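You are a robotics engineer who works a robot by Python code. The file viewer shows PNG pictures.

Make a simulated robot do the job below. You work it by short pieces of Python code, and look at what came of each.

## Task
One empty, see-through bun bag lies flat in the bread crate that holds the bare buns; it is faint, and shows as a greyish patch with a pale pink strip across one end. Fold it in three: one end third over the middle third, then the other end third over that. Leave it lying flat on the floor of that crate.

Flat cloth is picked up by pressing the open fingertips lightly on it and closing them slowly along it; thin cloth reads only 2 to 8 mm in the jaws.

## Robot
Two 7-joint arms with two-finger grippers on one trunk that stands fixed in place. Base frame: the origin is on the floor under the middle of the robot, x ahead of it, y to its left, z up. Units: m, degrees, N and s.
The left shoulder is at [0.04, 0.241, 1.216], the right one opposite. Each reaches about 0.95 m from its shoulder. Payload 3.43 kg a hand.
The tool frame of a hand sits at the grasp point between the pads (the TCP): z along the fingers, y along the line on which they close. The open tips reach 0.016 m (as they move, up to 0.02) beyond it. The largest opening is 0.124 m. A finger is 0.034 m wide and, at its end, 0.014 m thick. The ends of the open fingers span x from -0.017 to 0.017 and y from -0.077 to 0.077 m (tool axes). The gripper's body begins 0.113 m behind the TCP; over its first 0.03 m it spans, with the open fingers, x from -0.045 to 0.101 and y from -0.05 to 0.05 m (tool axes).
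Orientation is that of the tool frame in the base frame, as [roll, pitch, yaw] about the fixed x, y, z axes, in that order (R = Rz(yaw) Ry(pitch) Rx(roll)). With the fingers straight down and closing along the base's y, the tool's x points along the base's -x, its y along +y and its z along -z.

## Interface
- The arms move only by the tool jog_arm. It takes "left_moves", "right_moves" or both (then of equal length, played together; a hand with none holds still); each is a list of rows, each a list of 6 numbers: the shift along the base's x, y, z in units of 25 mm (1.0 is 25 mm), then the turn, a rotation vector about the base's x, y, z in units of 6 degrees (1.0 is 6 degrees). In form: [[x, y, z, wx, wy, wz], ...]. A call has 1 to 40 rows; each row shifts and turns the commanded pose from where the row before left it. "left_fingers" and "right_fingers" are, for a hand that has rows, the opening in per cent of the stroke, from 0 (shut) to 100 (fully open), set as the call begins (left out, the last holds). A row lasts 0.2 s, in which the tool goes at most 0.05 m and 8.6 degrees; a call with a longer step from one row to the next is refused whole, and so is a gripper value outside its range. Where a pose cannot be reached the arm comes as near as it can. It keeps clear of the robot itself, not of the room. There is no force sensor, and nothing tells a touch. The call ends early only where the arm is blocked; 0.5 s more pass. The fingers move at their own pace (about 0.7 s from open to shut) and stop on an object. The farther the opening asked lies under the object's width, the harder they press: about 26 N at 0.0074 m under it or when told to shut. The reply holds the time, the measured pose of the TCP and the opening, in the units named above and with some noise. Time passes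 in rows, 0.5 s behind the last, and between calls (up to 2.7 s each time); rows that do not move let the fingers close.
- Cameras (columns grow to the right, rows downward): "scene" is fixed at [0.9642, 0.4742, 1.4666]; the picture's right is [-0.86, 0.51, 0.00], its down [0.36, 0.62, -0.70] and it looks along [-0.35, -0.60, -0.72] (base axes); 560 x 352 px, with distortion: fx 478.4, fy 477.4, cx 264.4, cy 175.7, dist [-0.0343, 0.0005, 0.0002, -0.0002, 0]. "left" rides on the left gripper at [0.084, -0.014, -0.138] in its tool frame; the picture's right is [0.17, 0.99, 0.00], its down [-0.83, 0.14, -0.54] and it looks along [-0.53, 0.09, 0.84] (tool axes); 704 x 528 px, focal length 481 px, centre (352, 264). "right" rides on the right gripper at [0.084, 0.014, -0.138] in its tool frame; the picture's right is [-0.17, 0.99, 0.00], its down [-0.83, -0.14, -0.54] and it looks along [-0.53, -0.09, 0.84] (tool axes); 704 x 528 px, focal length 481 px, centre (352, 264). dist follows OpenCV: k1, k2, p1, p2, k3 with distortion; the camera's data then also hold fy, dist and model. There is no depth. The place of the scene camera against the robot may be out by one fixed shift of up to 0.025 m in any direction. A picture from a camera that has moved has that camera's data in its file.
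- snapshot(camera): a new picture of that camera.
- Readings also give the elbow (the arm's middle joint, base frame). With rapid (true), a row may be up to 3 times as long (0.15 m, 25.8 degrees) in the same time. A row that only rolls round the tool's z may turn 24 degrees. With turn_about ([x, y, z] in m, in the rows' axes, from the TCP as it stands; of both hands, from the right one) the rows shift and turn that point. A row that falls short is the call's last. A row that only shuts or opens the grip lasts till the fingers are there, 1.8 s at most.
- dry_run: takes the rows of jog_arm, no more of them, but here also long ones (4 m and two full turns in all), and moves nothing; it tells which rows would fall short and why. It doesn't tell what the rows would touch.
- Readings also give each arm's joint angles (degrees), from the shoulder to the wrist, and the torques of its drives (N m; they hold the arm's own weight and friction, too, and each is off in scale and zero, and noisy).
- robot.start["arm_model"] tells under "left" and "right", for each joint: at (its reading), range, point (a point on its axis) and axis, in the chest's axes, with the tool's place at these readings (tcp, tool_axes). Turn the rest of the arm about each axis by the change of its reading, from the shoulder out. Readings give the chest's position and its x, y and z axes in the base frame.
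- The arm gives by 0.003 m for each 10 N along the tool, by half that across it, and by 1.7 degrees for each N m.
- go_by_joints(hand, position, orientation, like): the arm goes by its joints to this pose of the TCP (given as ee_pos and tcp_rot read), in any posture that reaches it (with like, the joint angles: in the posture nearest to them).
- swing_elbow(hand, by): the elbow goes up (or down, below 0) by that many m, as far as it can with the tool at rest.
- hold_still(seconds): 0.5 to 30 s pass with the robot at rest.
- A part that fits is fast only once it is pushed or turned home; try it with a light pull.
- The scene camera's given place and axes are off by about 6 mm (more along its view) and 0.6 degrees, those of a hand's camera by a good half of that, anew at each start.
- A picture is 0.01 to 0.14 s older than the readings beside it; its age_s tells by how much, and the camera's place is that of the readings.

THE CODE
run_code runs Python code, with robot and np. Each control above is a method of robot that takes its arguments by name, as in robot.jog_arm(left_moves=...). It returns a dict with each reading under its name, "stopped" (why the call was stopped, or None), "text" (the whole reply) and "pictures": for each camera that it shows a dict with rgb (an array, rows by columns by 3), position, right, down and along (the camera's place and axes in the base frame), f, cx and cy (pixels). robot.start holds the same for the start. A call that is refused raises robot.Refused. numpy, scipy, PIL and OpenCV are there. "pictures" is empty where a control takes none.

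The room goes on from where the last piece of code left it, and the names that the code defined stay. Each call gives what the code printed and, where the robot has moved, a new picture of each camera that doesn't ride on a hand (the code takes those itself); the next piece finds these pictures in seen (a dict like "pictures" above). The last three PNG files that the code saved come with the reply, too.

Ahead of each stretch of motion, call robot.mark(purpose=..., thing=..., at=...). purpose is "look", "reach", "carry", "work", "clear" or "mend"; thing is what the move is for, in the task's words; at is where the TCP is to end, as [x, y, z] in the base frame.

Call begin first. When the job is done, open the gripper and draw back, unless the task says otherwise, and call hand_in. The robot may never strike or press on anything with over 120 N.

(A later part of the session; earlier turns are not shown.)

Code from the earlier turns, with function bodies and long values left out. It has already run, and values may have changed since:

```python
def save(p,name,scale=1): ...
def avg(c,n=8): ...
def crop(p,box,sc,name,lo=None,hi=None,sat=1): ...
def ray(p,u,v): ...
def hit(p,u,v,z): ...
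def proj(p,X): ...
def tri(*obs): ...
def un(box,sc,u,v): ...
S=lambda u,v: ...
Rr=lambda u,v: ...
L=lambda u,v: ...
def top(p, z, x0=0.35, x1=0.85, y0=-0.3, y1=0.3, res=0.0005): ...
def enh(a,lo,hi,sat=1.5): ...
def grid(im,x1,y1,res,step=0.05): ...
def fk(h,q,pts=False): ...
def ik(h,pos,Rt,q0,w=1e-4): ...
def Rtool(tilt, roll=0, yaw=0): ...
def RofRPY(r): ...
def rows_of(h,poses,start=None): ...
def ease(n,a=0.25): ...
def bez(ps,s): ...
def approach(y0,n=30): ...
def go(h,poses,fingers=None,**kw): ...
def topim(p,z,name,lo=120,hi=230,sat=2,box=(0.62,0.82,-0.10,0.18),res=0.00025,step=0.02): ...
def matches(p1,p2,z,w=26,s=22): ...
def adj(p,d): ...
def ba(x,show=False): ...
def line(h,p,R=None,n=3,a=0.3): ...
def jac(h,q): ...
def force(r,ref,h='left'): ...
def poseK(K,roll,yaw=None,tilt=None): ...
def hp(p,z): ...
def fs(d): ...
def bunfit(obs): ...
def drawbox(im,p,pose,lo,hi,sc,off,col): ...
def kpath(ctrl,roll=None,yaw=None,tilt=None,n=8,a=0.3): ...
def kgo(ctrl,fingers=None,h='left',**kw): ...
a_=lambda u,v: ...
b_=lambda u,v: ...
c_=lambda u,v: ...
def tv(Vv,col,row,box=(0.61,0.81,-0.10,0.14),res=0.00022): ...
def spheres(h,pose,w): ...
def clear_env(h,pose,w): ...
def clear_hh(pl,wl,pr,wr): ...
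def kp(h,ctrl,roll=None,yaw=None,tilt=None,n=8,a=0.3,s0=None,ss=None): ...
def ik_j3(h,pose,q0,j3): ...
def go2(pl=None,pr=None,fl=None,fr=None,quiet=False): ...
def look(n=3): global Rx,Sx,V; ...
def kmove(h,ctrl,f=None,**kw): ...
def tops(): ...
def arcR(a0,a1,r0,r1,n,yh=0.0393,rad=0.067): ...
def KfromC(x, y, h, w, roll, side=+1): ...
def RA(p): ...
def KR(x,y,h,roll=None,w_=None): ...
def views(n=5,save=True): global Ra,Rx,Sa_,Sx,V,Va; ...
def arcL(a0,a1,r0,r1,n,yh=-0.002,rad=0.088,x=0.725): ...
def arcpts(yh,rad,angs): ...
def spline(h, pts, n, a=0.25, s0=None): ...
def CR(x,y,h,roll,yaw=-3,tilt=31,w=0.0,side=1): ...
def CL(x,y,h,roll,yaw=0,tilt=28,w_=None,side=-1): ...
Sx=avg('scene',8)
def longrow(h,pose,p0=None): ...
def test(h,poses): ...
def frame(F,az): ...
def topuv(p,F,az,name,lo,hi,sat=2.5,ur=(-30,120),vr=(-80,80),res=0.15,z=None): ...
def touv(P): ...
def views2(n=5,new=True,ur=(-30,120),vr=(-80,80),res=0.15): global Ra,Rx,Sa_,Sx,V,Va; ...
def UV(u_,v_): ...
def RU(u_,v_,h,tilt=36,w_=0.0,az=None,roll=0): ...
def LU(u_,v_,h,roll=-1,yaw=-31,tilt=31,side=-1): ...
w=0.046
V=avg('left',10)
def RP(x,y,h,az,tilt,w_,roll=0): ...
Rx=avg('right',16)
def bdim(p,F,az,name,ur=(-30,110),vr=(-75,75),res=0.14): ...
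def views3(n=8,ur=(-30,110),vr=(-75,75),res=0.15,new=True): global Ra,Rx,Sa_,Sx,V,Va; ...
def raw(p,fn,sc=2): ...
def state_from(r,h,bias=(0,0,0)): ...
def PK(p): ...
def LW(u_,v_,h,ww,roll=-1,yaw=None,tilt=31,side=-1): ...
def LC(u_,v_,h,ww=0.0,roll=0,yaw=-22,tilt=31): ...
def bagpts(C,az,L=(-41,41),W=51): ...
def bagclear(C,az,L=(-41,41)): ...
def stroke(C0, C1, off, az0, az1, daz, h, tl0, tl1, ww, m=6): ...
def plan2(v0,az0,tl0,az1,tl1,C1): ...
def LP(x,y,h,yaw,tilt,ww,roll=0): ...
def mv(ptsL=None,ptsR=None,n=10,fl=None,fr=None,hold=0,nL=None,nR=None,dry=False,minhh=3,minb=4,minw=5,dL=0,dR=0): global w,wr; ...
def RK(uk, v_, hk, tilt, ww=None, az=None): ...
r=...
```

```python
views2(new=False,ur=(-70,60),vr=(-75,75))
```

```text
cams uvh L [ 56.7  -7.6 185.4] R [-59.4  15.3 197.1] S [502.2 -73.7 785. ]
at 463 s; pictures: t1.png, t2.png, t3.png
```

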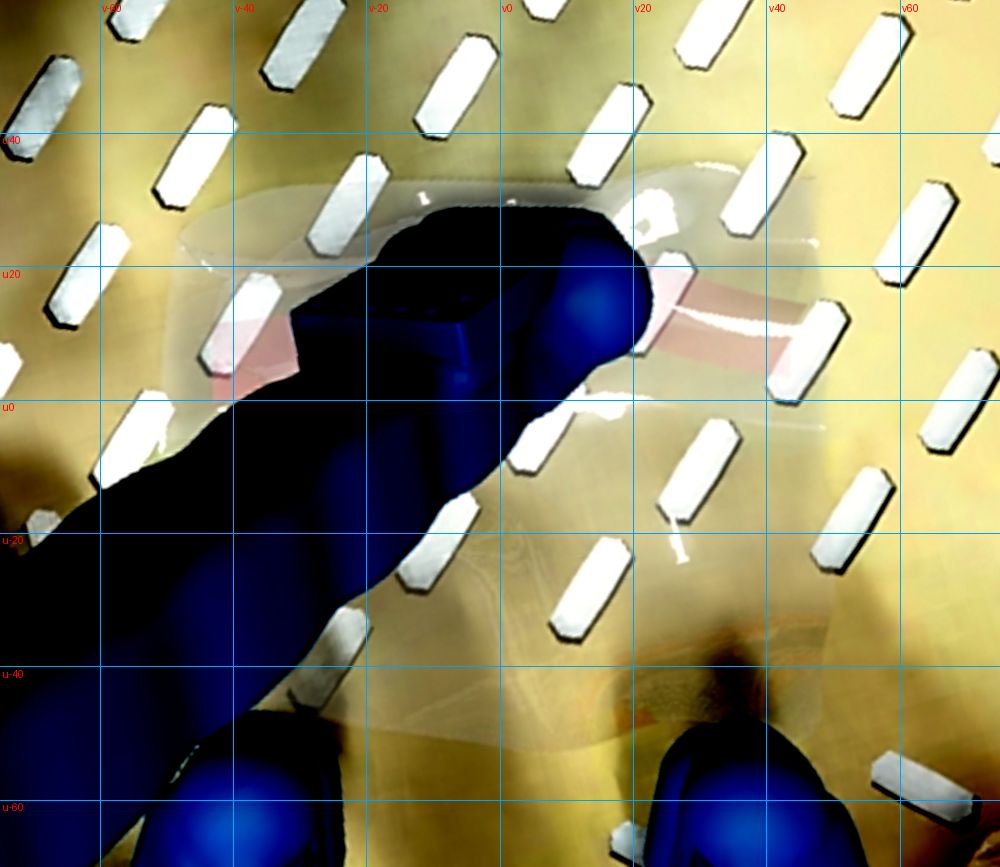

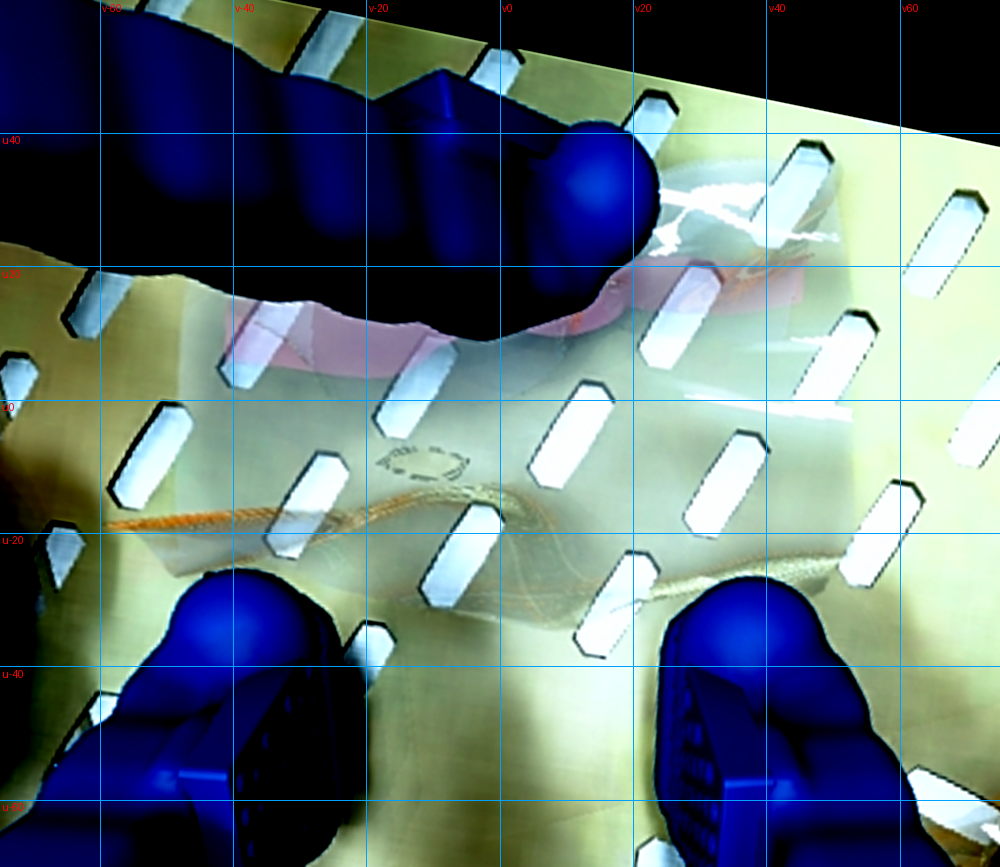

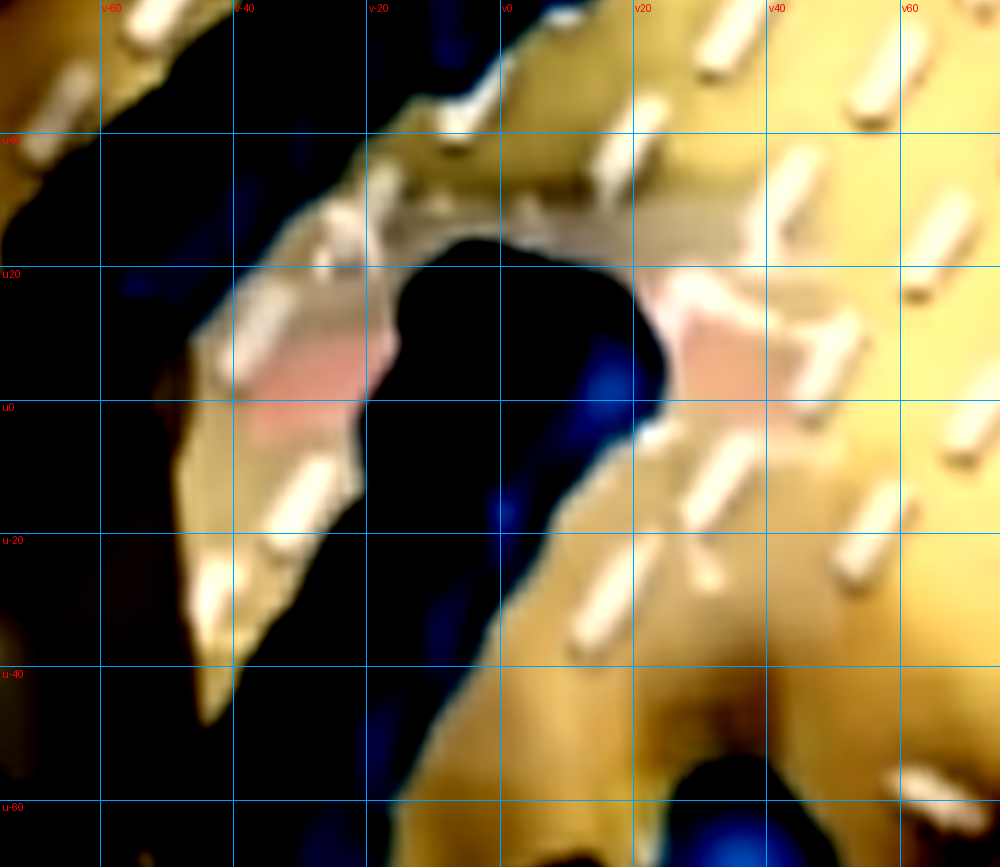

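```python
W2=0.020
pts=[RK(-42,5,22,33,W2,54),RK(-32,5,23,33,W2,54),RK(-22,5,25,34,W2,54)]
robot.mark(purpose='work',thing='bun bag: second end third',at=list(PK(pts[-1])[0]))
r=mv(ptsR=pts,n=9,dR=1,fr=W2*1000/1.24,hold=1)
views2(6,ur=(-70,60),vr=(-75,75))
```

```text
clear bunL,wallL,bunR,wallR [ 52  49  22 139] hh 17 step 5 0.4 | every row is in reach | OK
t 465.7 stopped None
  left K [0.7611 0.0727 0.6787] err [0.7 1.5 3.4] rot [-0.2 -0.3  0. ] open 0.0437 q [64, 5, -96, 32, 85, -37, -164] F [-5.5  0.3  6.6]
  right K [ 0.7205 -0.0069  0.6848] err [-0.8  0.4  0.8] rot [-0.1  0.3  1.2] open 0.0201 q [66, 3, -104, 30, -72, 39, -55] F [ 1.7  2.8 -3.2]
cams uvh L [ 56.7  -7.6 185.4] R [-41.2  16.9 193.4] S [502.2 -73.7 785. ]
at 466 s; pictures: scene, t1.png, t2.png, t3.png
```

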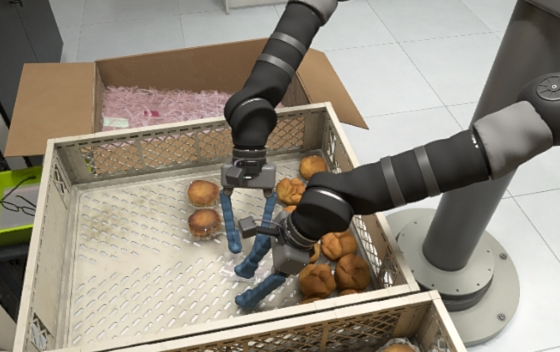

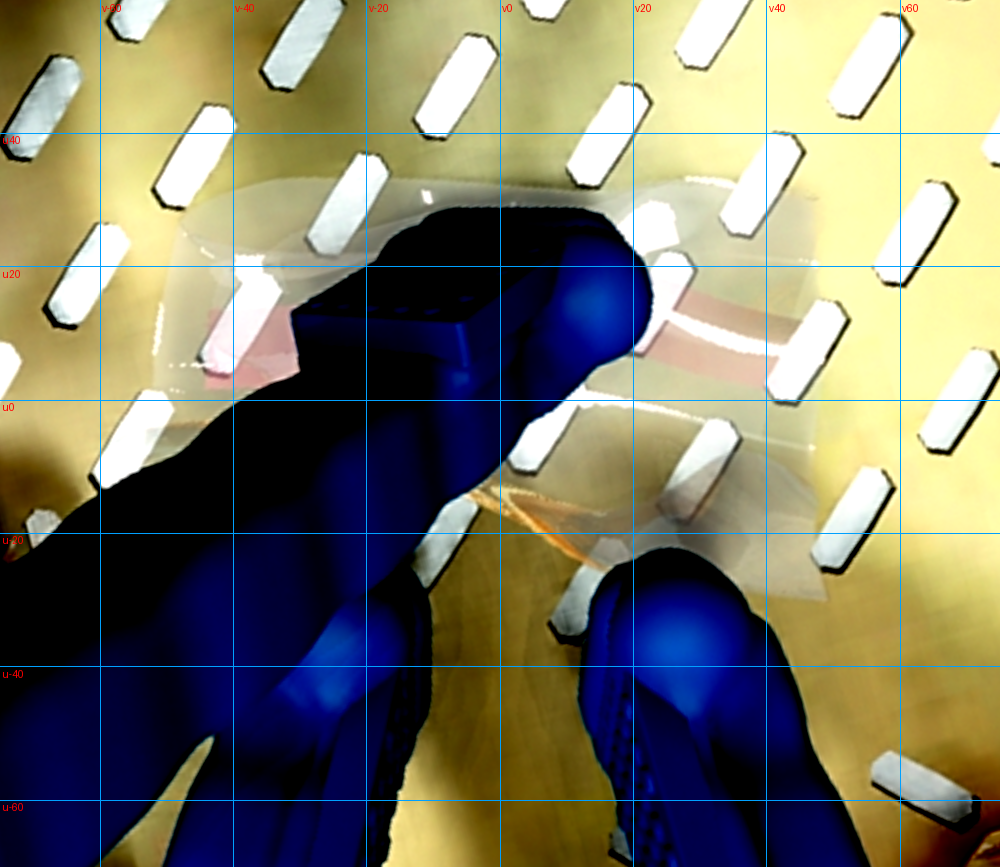

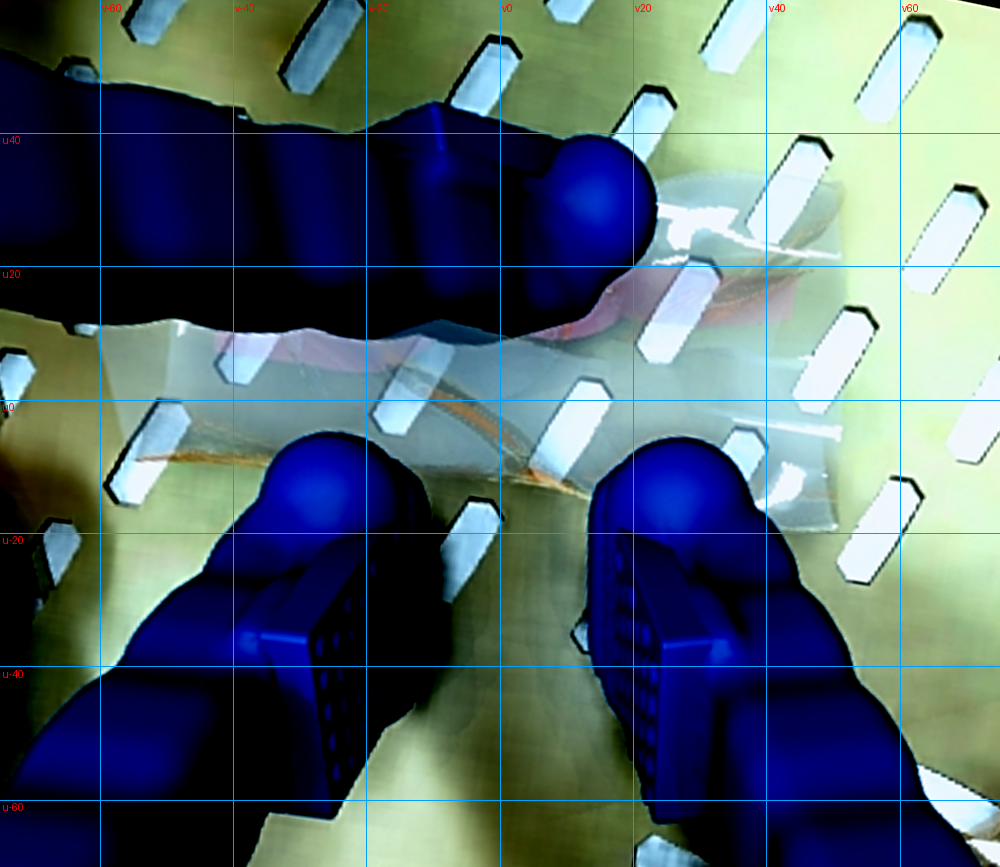

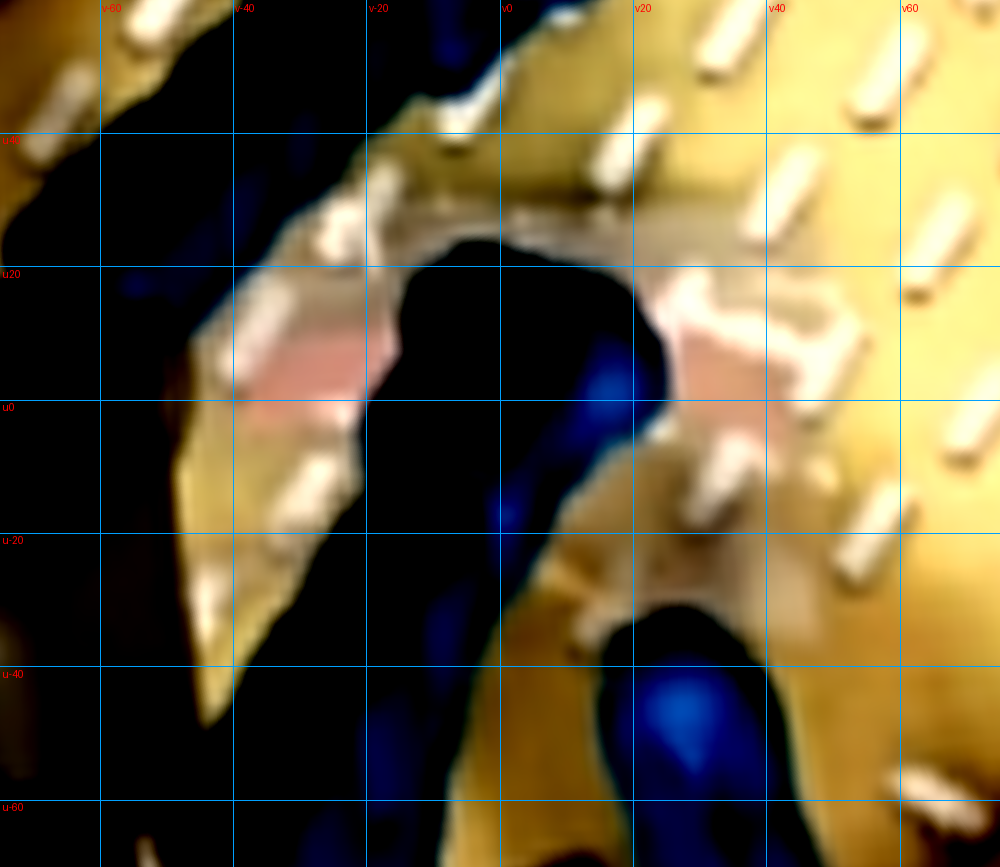

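```python
crop(Rx,(180,50,520,260),4,'a.png',120,255,1.5)
crop(V,(360,120,660,440),3.5,'b.png',90,240,1.5)
crop(Sx,(200,220,290,300),11,'c.png',90,235,1.2)
```

```text
at 466 s; pictures: a.png, b.png, c.png
```

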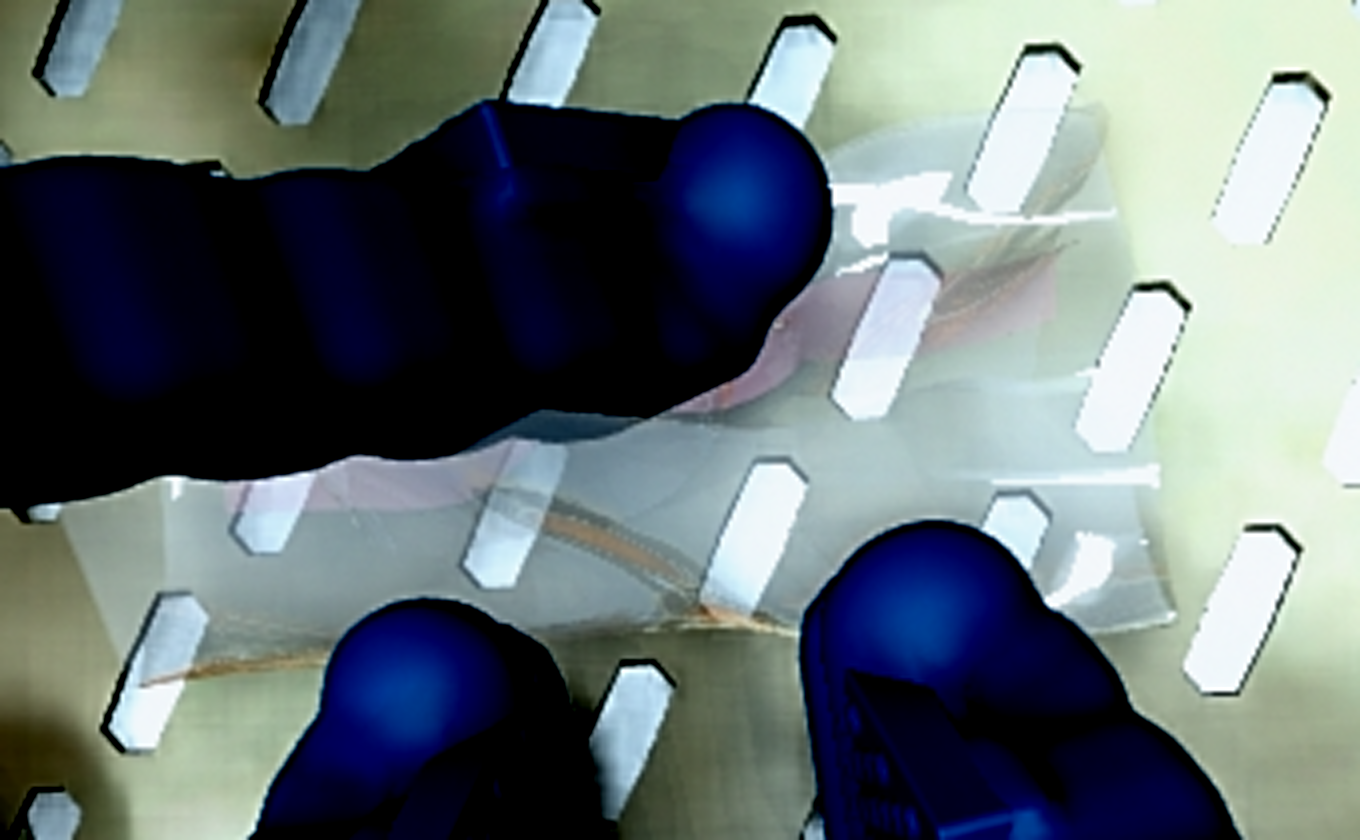

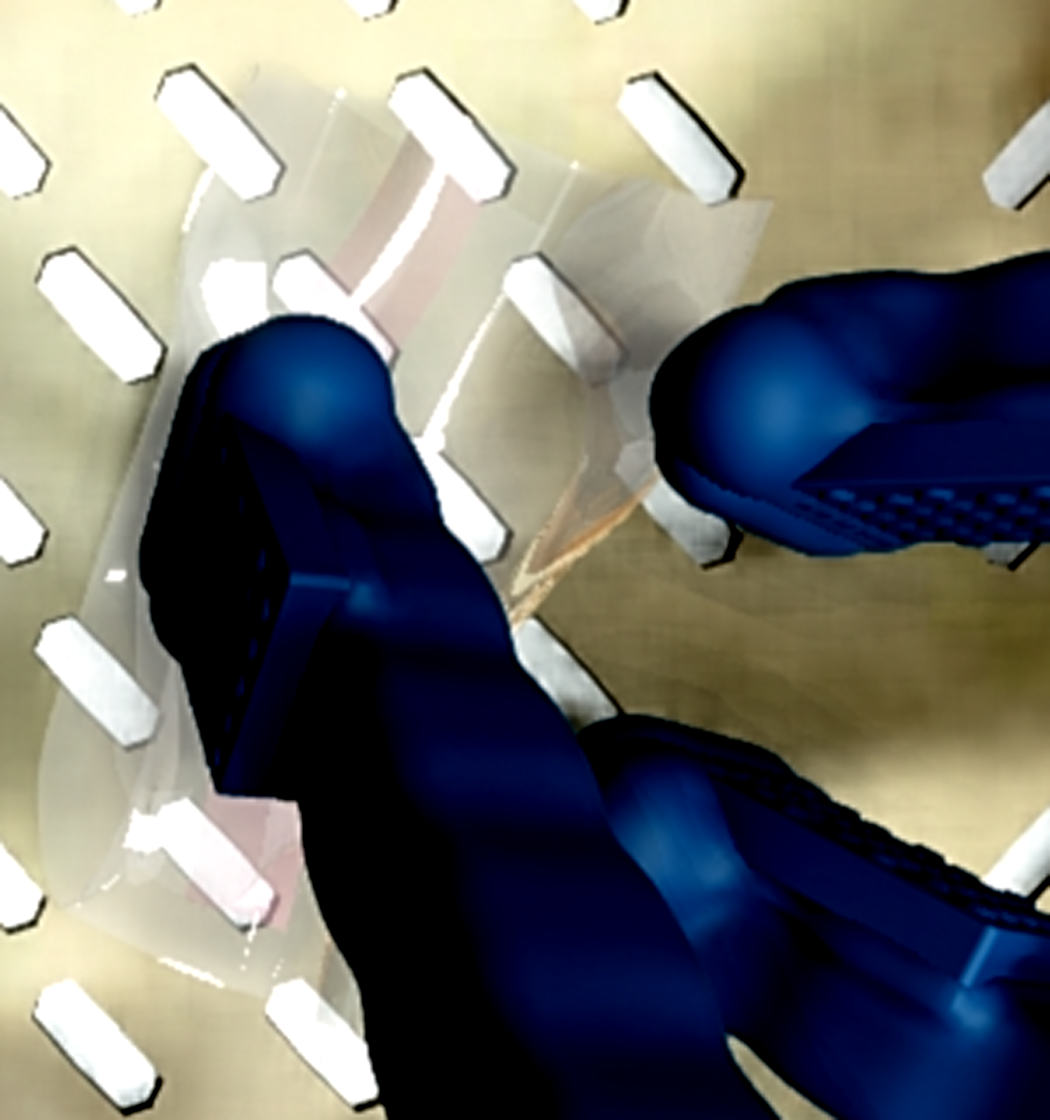

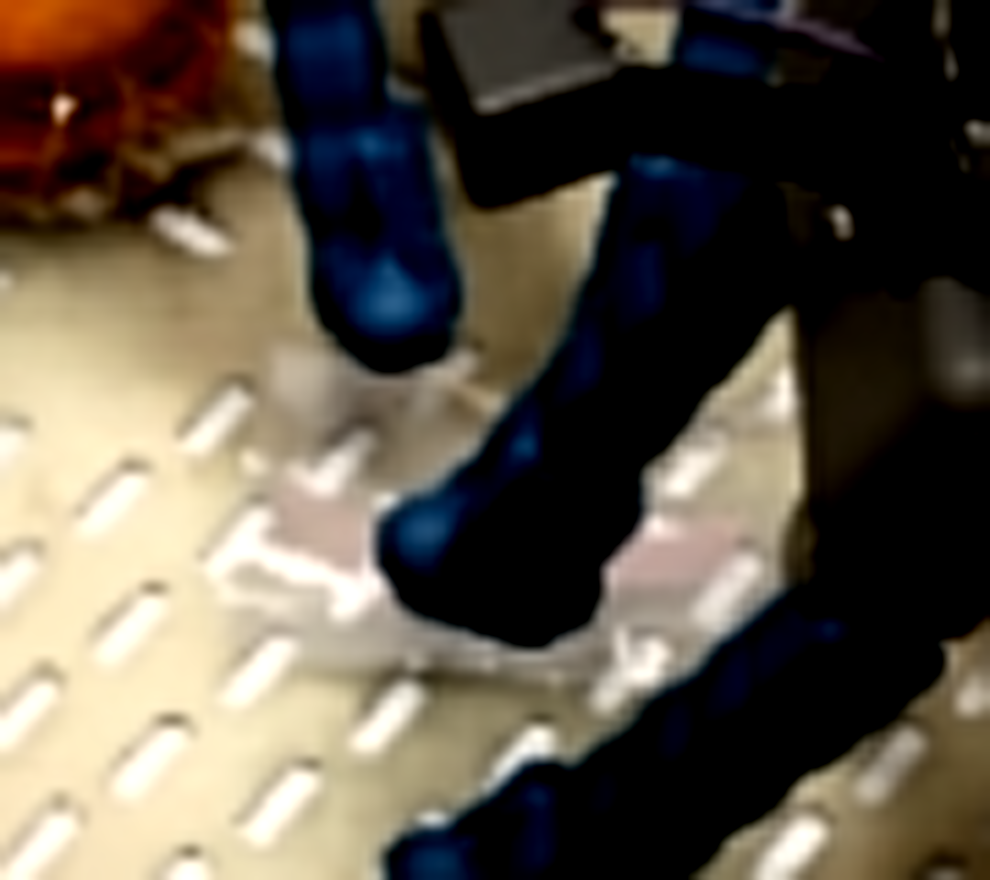

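```python
W3=0.044
p1=[RK(-33,5,22,34,W2,55)]
robot.mark(purpose='work',thing='bun bag: second end third',at=list(PK(p1[-1])[0]))
r=mv(ptsR=p1,n=3)
if r is not None:
    pl=[LW(21.5,-3,11,w,-2.5,-27,32),LW(27,-3,13,w,-2.5,-27,32),LW(31,-3,10,w,-2.5,-27,32),LW(31,-3,3.5,w,-2.5,-27,32)]
    robot.mark(purpose='reach',thing='bun bag: hold at first crease',at=list(PK(pl[-1])[0]))
    r=mv(ptsL=pl,n=7,ptsR=[RK(-33,4,21,34,W3,55)],nR=3,fr=W3*1000/1.24)
views2(6,ur=(-70,60),vr=(-75,75))
```

```text
clear bunL,wallL,bunR,wallR [ 52  49  29 141] hh 20 step 5 0.4 | every row is in reach | OK
t 466.5 stopped None
  left K [0.7611 0.0726 0.6787] err [0.7 1.4 3.4] rot [-0.2 -0.3  0. ] open 0.0437 q [64, 5, -96, 32, 85, -37, -164] F [-5.5  0.6  7.1]
  right K [ 0.7173 -0.0159  0.6826] err [2.1 0.5 1.6] rot [-0.   0.1  0.8] open 0.0201 q [66, 6, -104, 33, -73, 38, -54] F [ 2.5  3.9 -4.6]
clear bunL,wallL,bunR,wallR [ 53  39  21 141] hh 29 step 5 0.0 | every row is in reach | OK
t 468.2 stopped None
  left K [0.7665 0.0816 0.6776] err [0.5 2.1 2.3] rot [-0.2 -0.3  0. ] open 0.0437 q [63, 4, -93, 27, 88, -37, -170] F [-6.3  0.6  8.6]
  right K [ 0.714  -0.016   0.6823] err [-0.4 -0.2  0.9] rot [-0.   0.1  0.9] open 0.0438 q [66, 6, -105, 35, -73, 37, -53] F [ 1.6  2.9 -3.2]
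cams uvh L [ 67.3  -6.3 185.7] R [-53.5  16.3 191.9] S [502.2 -73.7 785. ]
at 476 s; pictures: scene, t1.png, t2.png, t3.png
```

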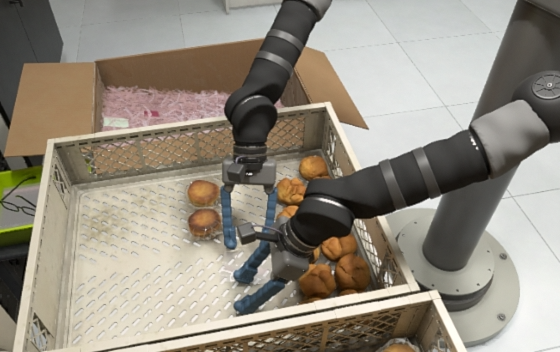

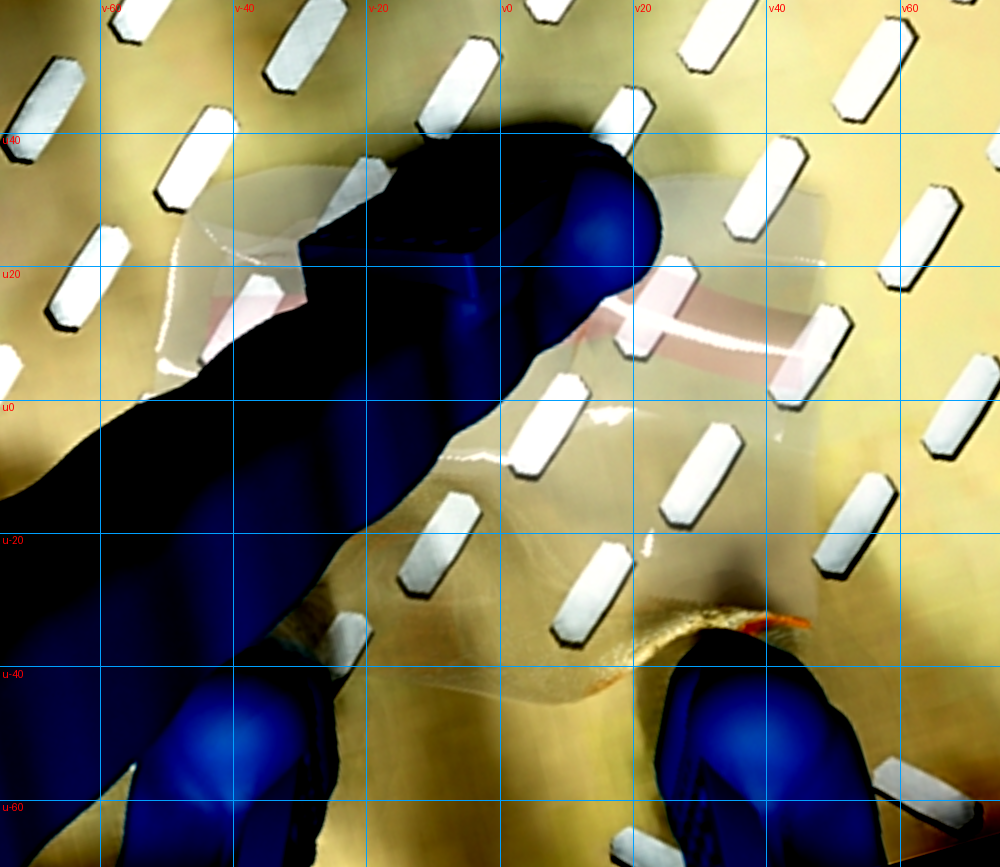

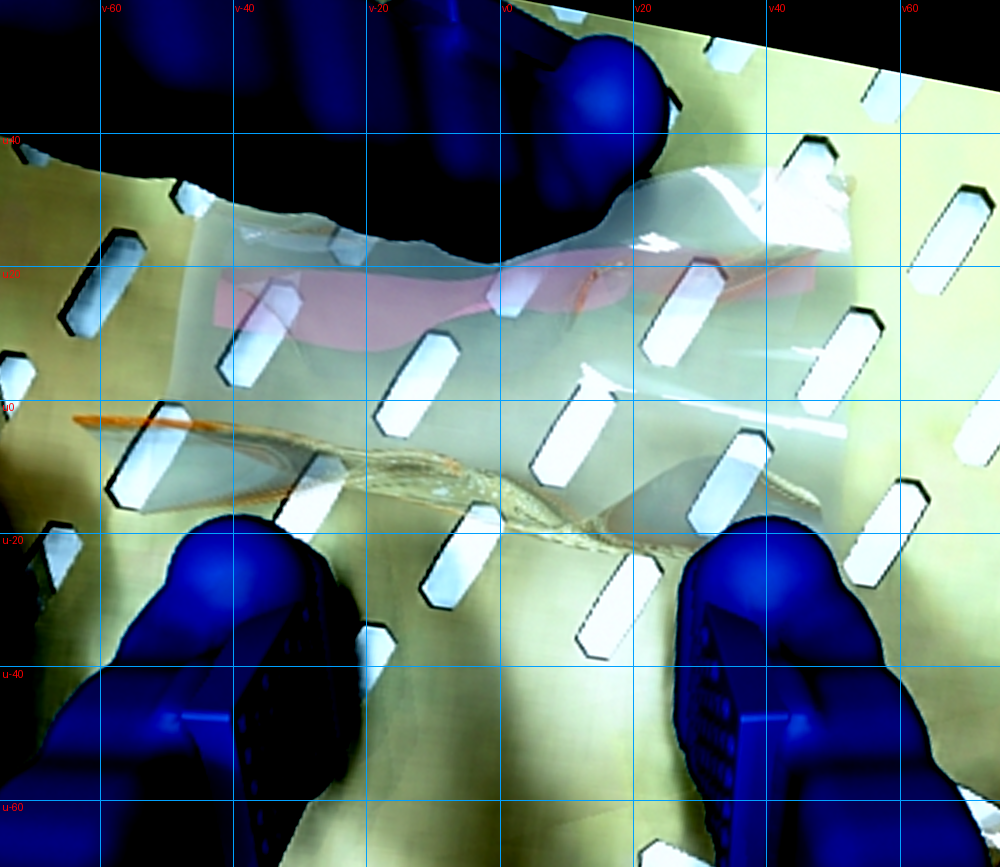

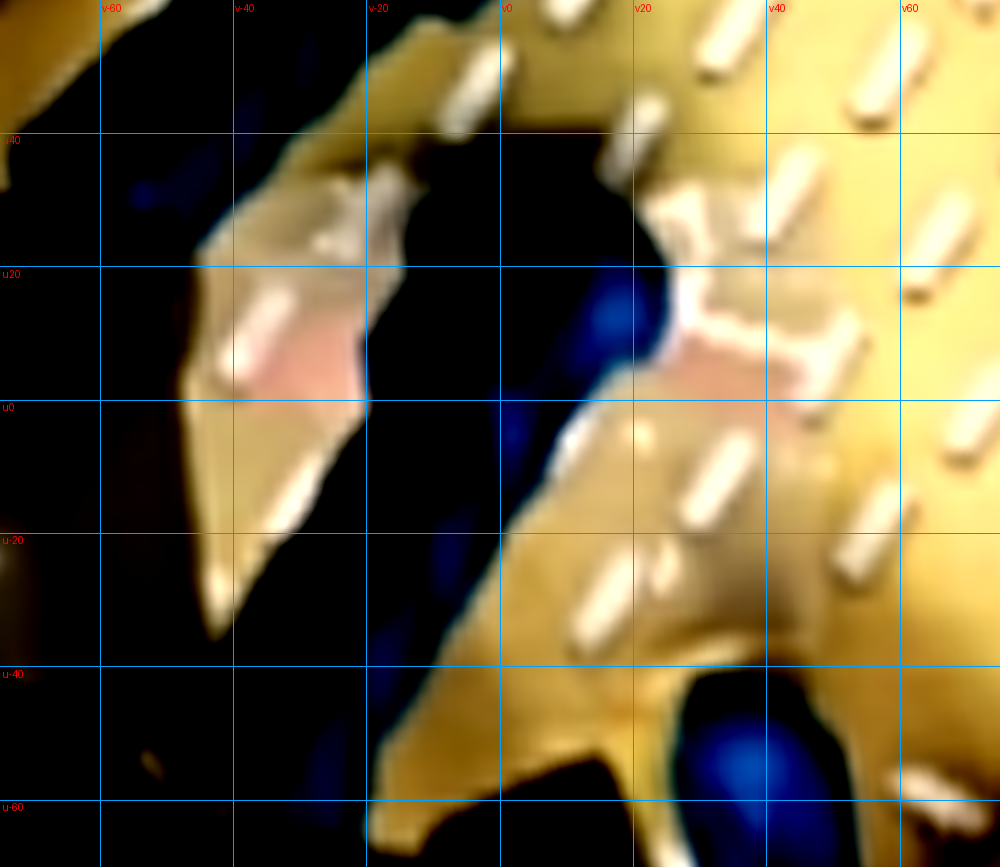

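```python
W4=0.051
p1=[RK(-20,3,22,35,W3,55)]
p2=[RK(-11,2,23,36,W4,55)]
robot.mark(purpose='work',thing='bun bag: second end third',at=list(PK(p2[-1])[0]))
r=mv(ptsR=p1,n=5)
if r is not None:
    r=mv(ptsR=p2,n=5,fr=W4*1000/1.24)
views2(6,ur=(-70,60),vr=(-75,75))
```

```text
clear bunL,wallL,bunR,wallR [ 54  39  22 141] hh 26 step 3 0.3 | every row is in reach | OK
t 478.2 stopped None
  left K [0.7665 0.0816 0.6776] err [0.5 2.1 2.3] rot [-0.2 -0.3  0. ] open 0.0437 q [63, 4, -93, 27, 88, -37, -170] F [-4.3  0.3  7. ]
  right K [ 0.7203 -0.0038  0.6835] err [-0.6  0.5  1.3] rot [0.  0.2 0.7] open 0.0438 q [65, 3, -103, 29, -72, 39, -57] F [ 2.5  2.7 -3.2]
clear bunL,wallL,bunR,wallR [ 54  39  24 141] hh 19 step 2 0.3 | every row is in reach | OK
t 479.9 stopped None
  left K [0.7665 0.0817 0.6776] err [0.5 2.2 2.3] rot [-0.2 -0.3  0. ] open 0.0437 q [63, 4, -93, 27, 88, -37, -170] F [-5.9  0.1  7.8]
  right K [0.7251 0.004  0.6829] err [-0.   0.1  0. ] rot [0.  0.2 0.8] open 0.0512 q [64, 1, -101, 25, -70, 40, -61] F [ 1.7  1.8 -2.4]
cams uvh L [ 67.3  -6.3 185.7] R [-37.1  14.6 191. ] S [502.2 -73.7 785. ]
at 480 s; pictures: scene, t1.png, t2.png, t3.png
```

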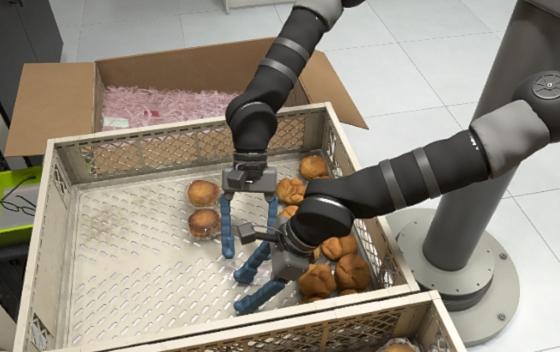

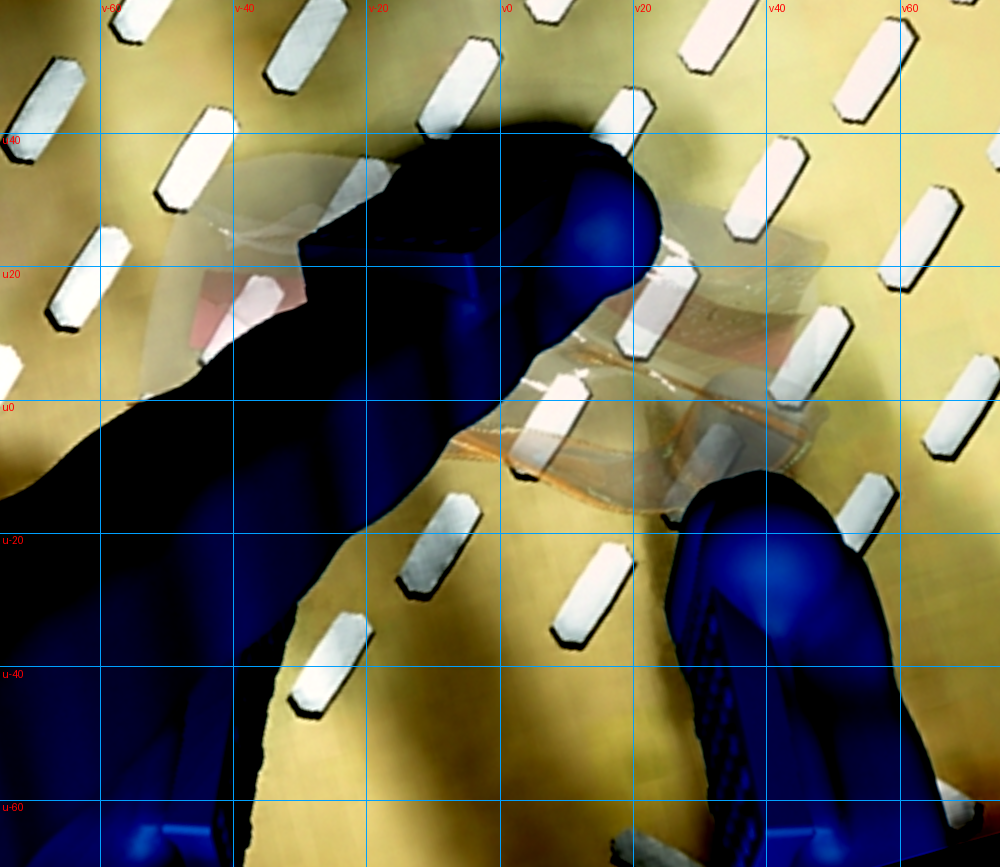

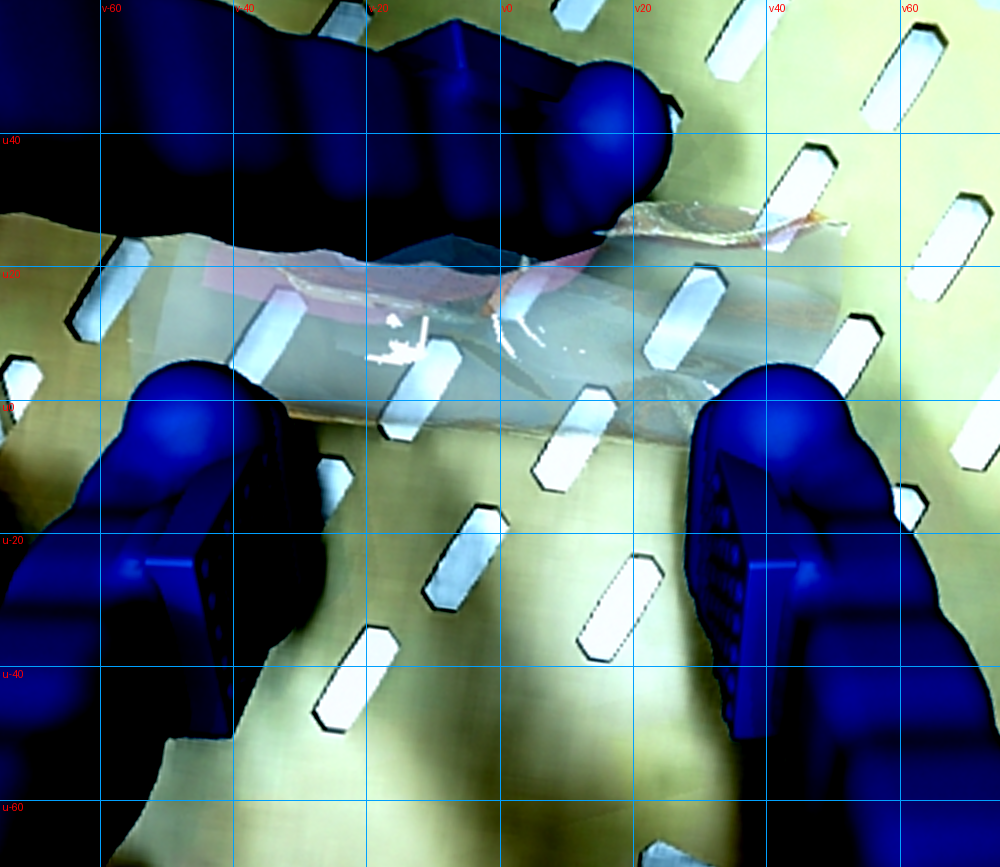

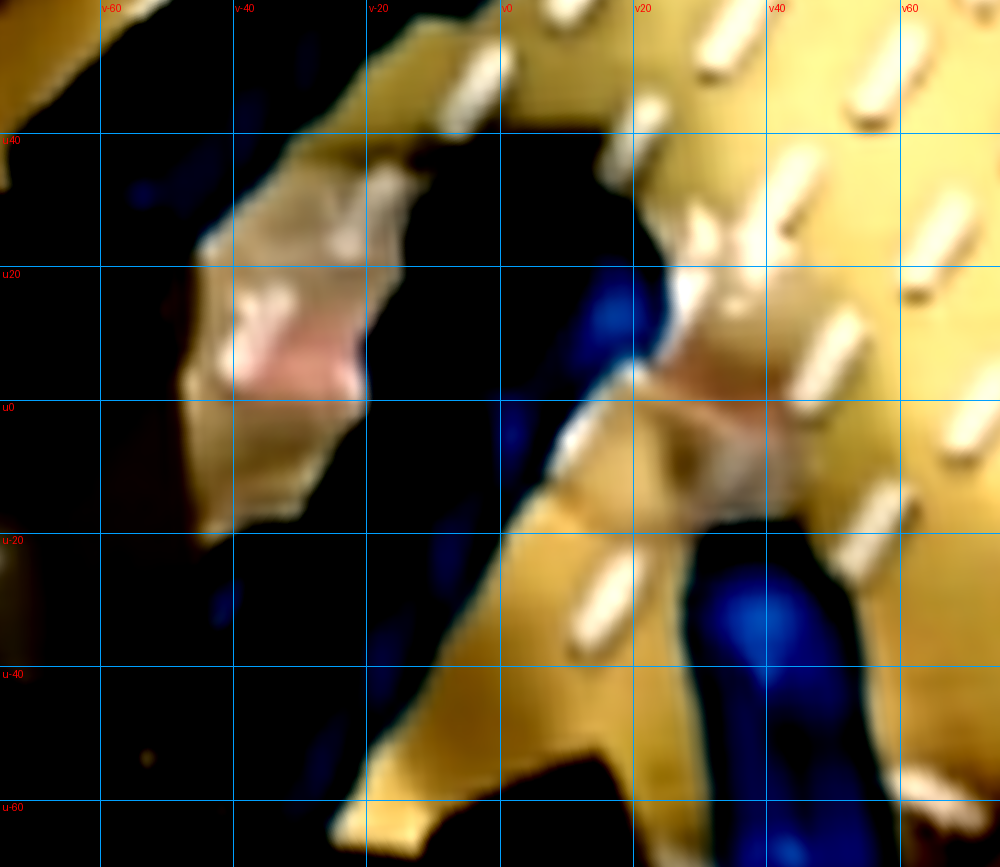

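```python
crop(Rx,(170,50,530,260),4,'a.png',110,255,1.5)
crop(V,(350,120,650,440),3.5,'b.png',80,240,1.5)
crop(Sx,(200,220,290,300),11,'c.png',80,235,1.2)
```

```text
at 480 s; pictures: a.png, b.png, c.png
```

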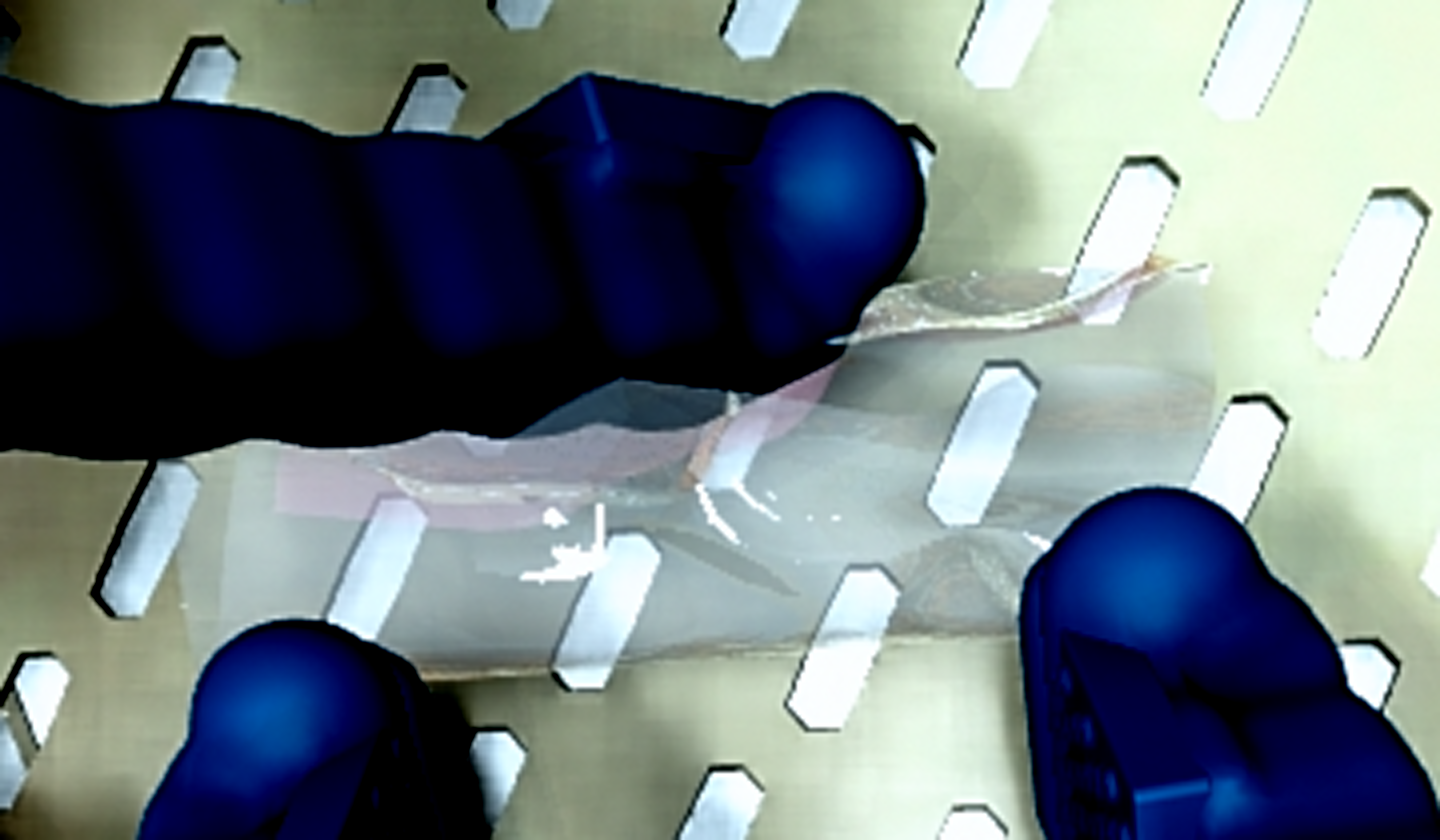

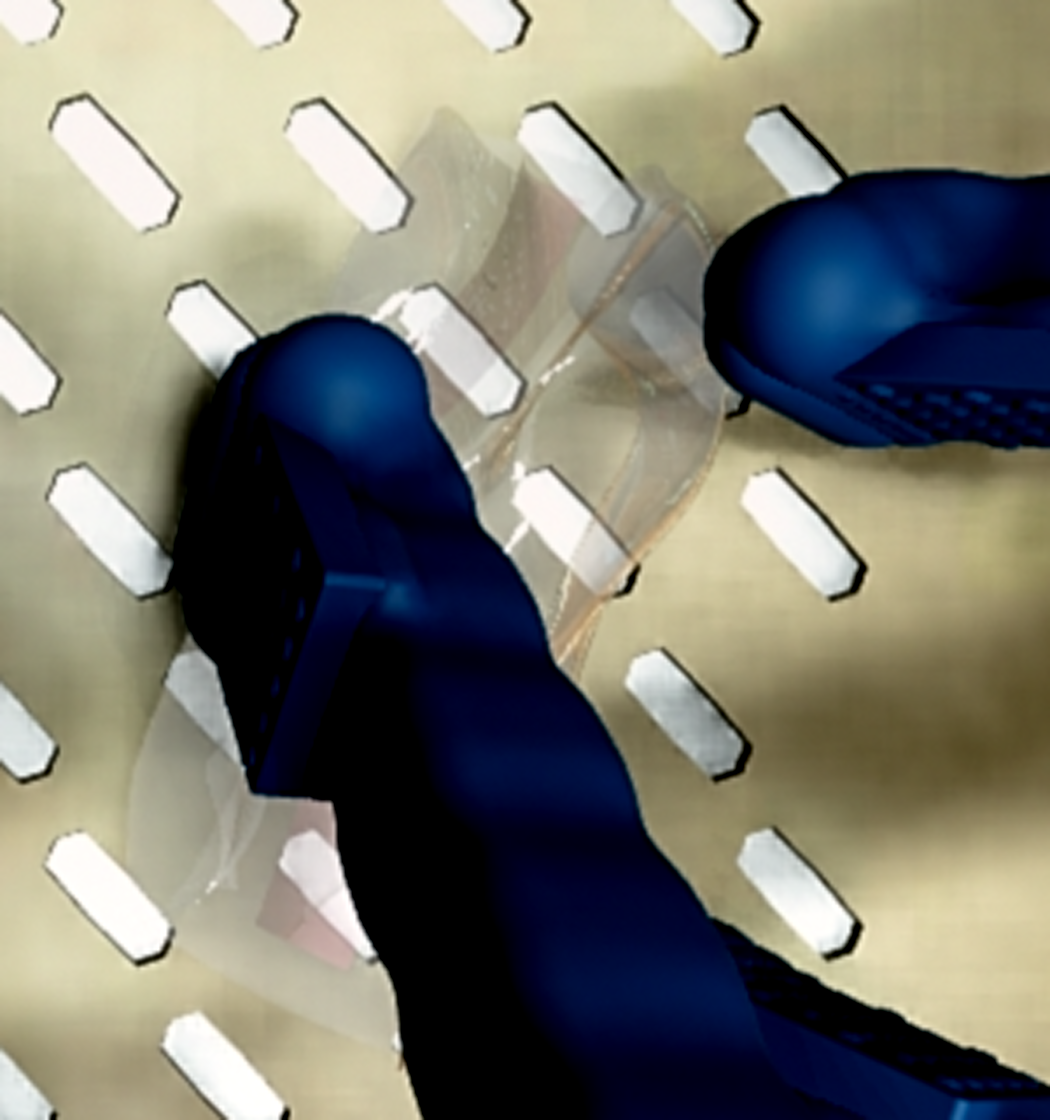

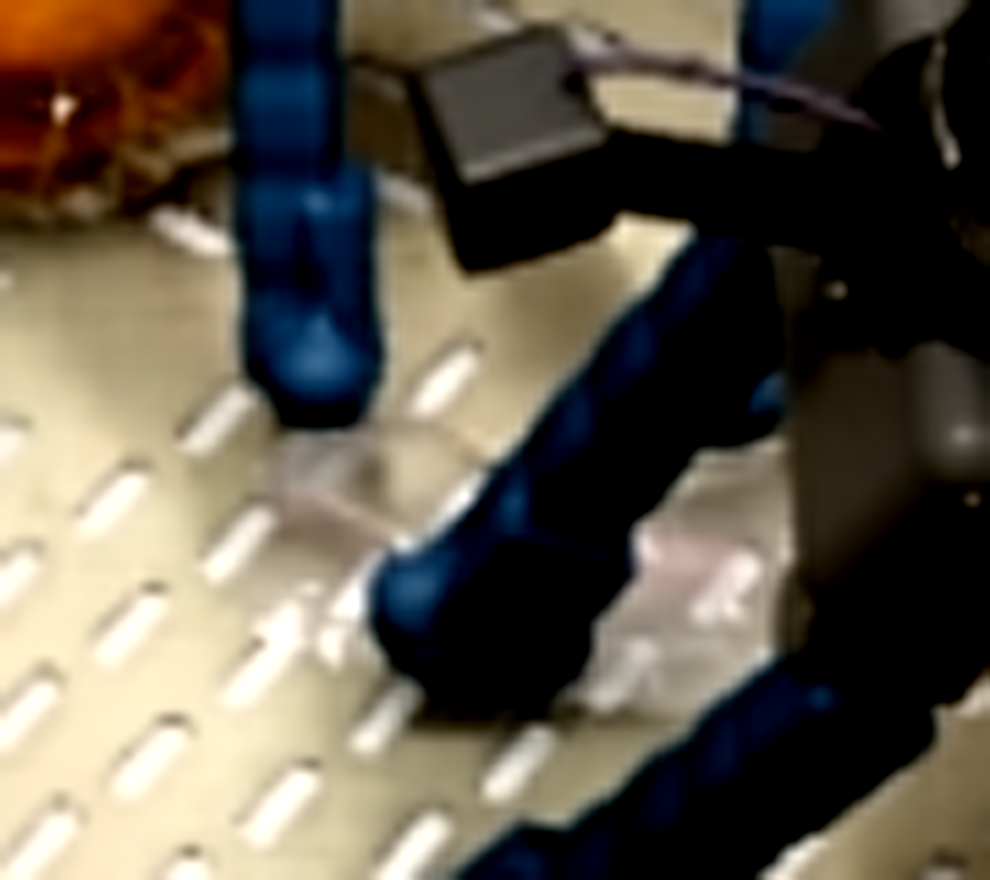

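```python
p1=[RK(-31,2,22,35,W4,55)]
robot.mark(purpose='mend',thing='bun bag: second end third caught under the first',at=list(PK(p1[-1])[0]))
r=mv(ptsR=p1,n=6,hold=2)
views2(6,ur=(-70,60),vr=(-75,75))
```

```text
clear bunL,wallL,bunR,wallR [ 54  39  22 138] hh 20 step 4 0.2 | every row is in reach | OK
t 481.6 stopped None
  left K [0.7665 0.0816 0.6775] err [0.5 2.1 2.2] rot [-0.3 -0.2 -0. ] open 0.0437 q [63, 4, -93, 27, 88, -37, -170] F [-5.3 -0.1  7.6]
  right K [ 0.7137 -0.0137  0.6844] err [-0.2 -0.8  2.2] rot [-0.   0.1  1.2] open 0.0512 q [66, 7, -104, 35, -73, 37, -54] F [ 1.8  3.6 -4. ]
cams uvh L [ 67.3  -6.3 185.7] R [-53.1  14.1 192.5] S [502.2 -73.7 785. ]
at 483 s; pictures: scene, t1.png, t2.png, t3.png
```

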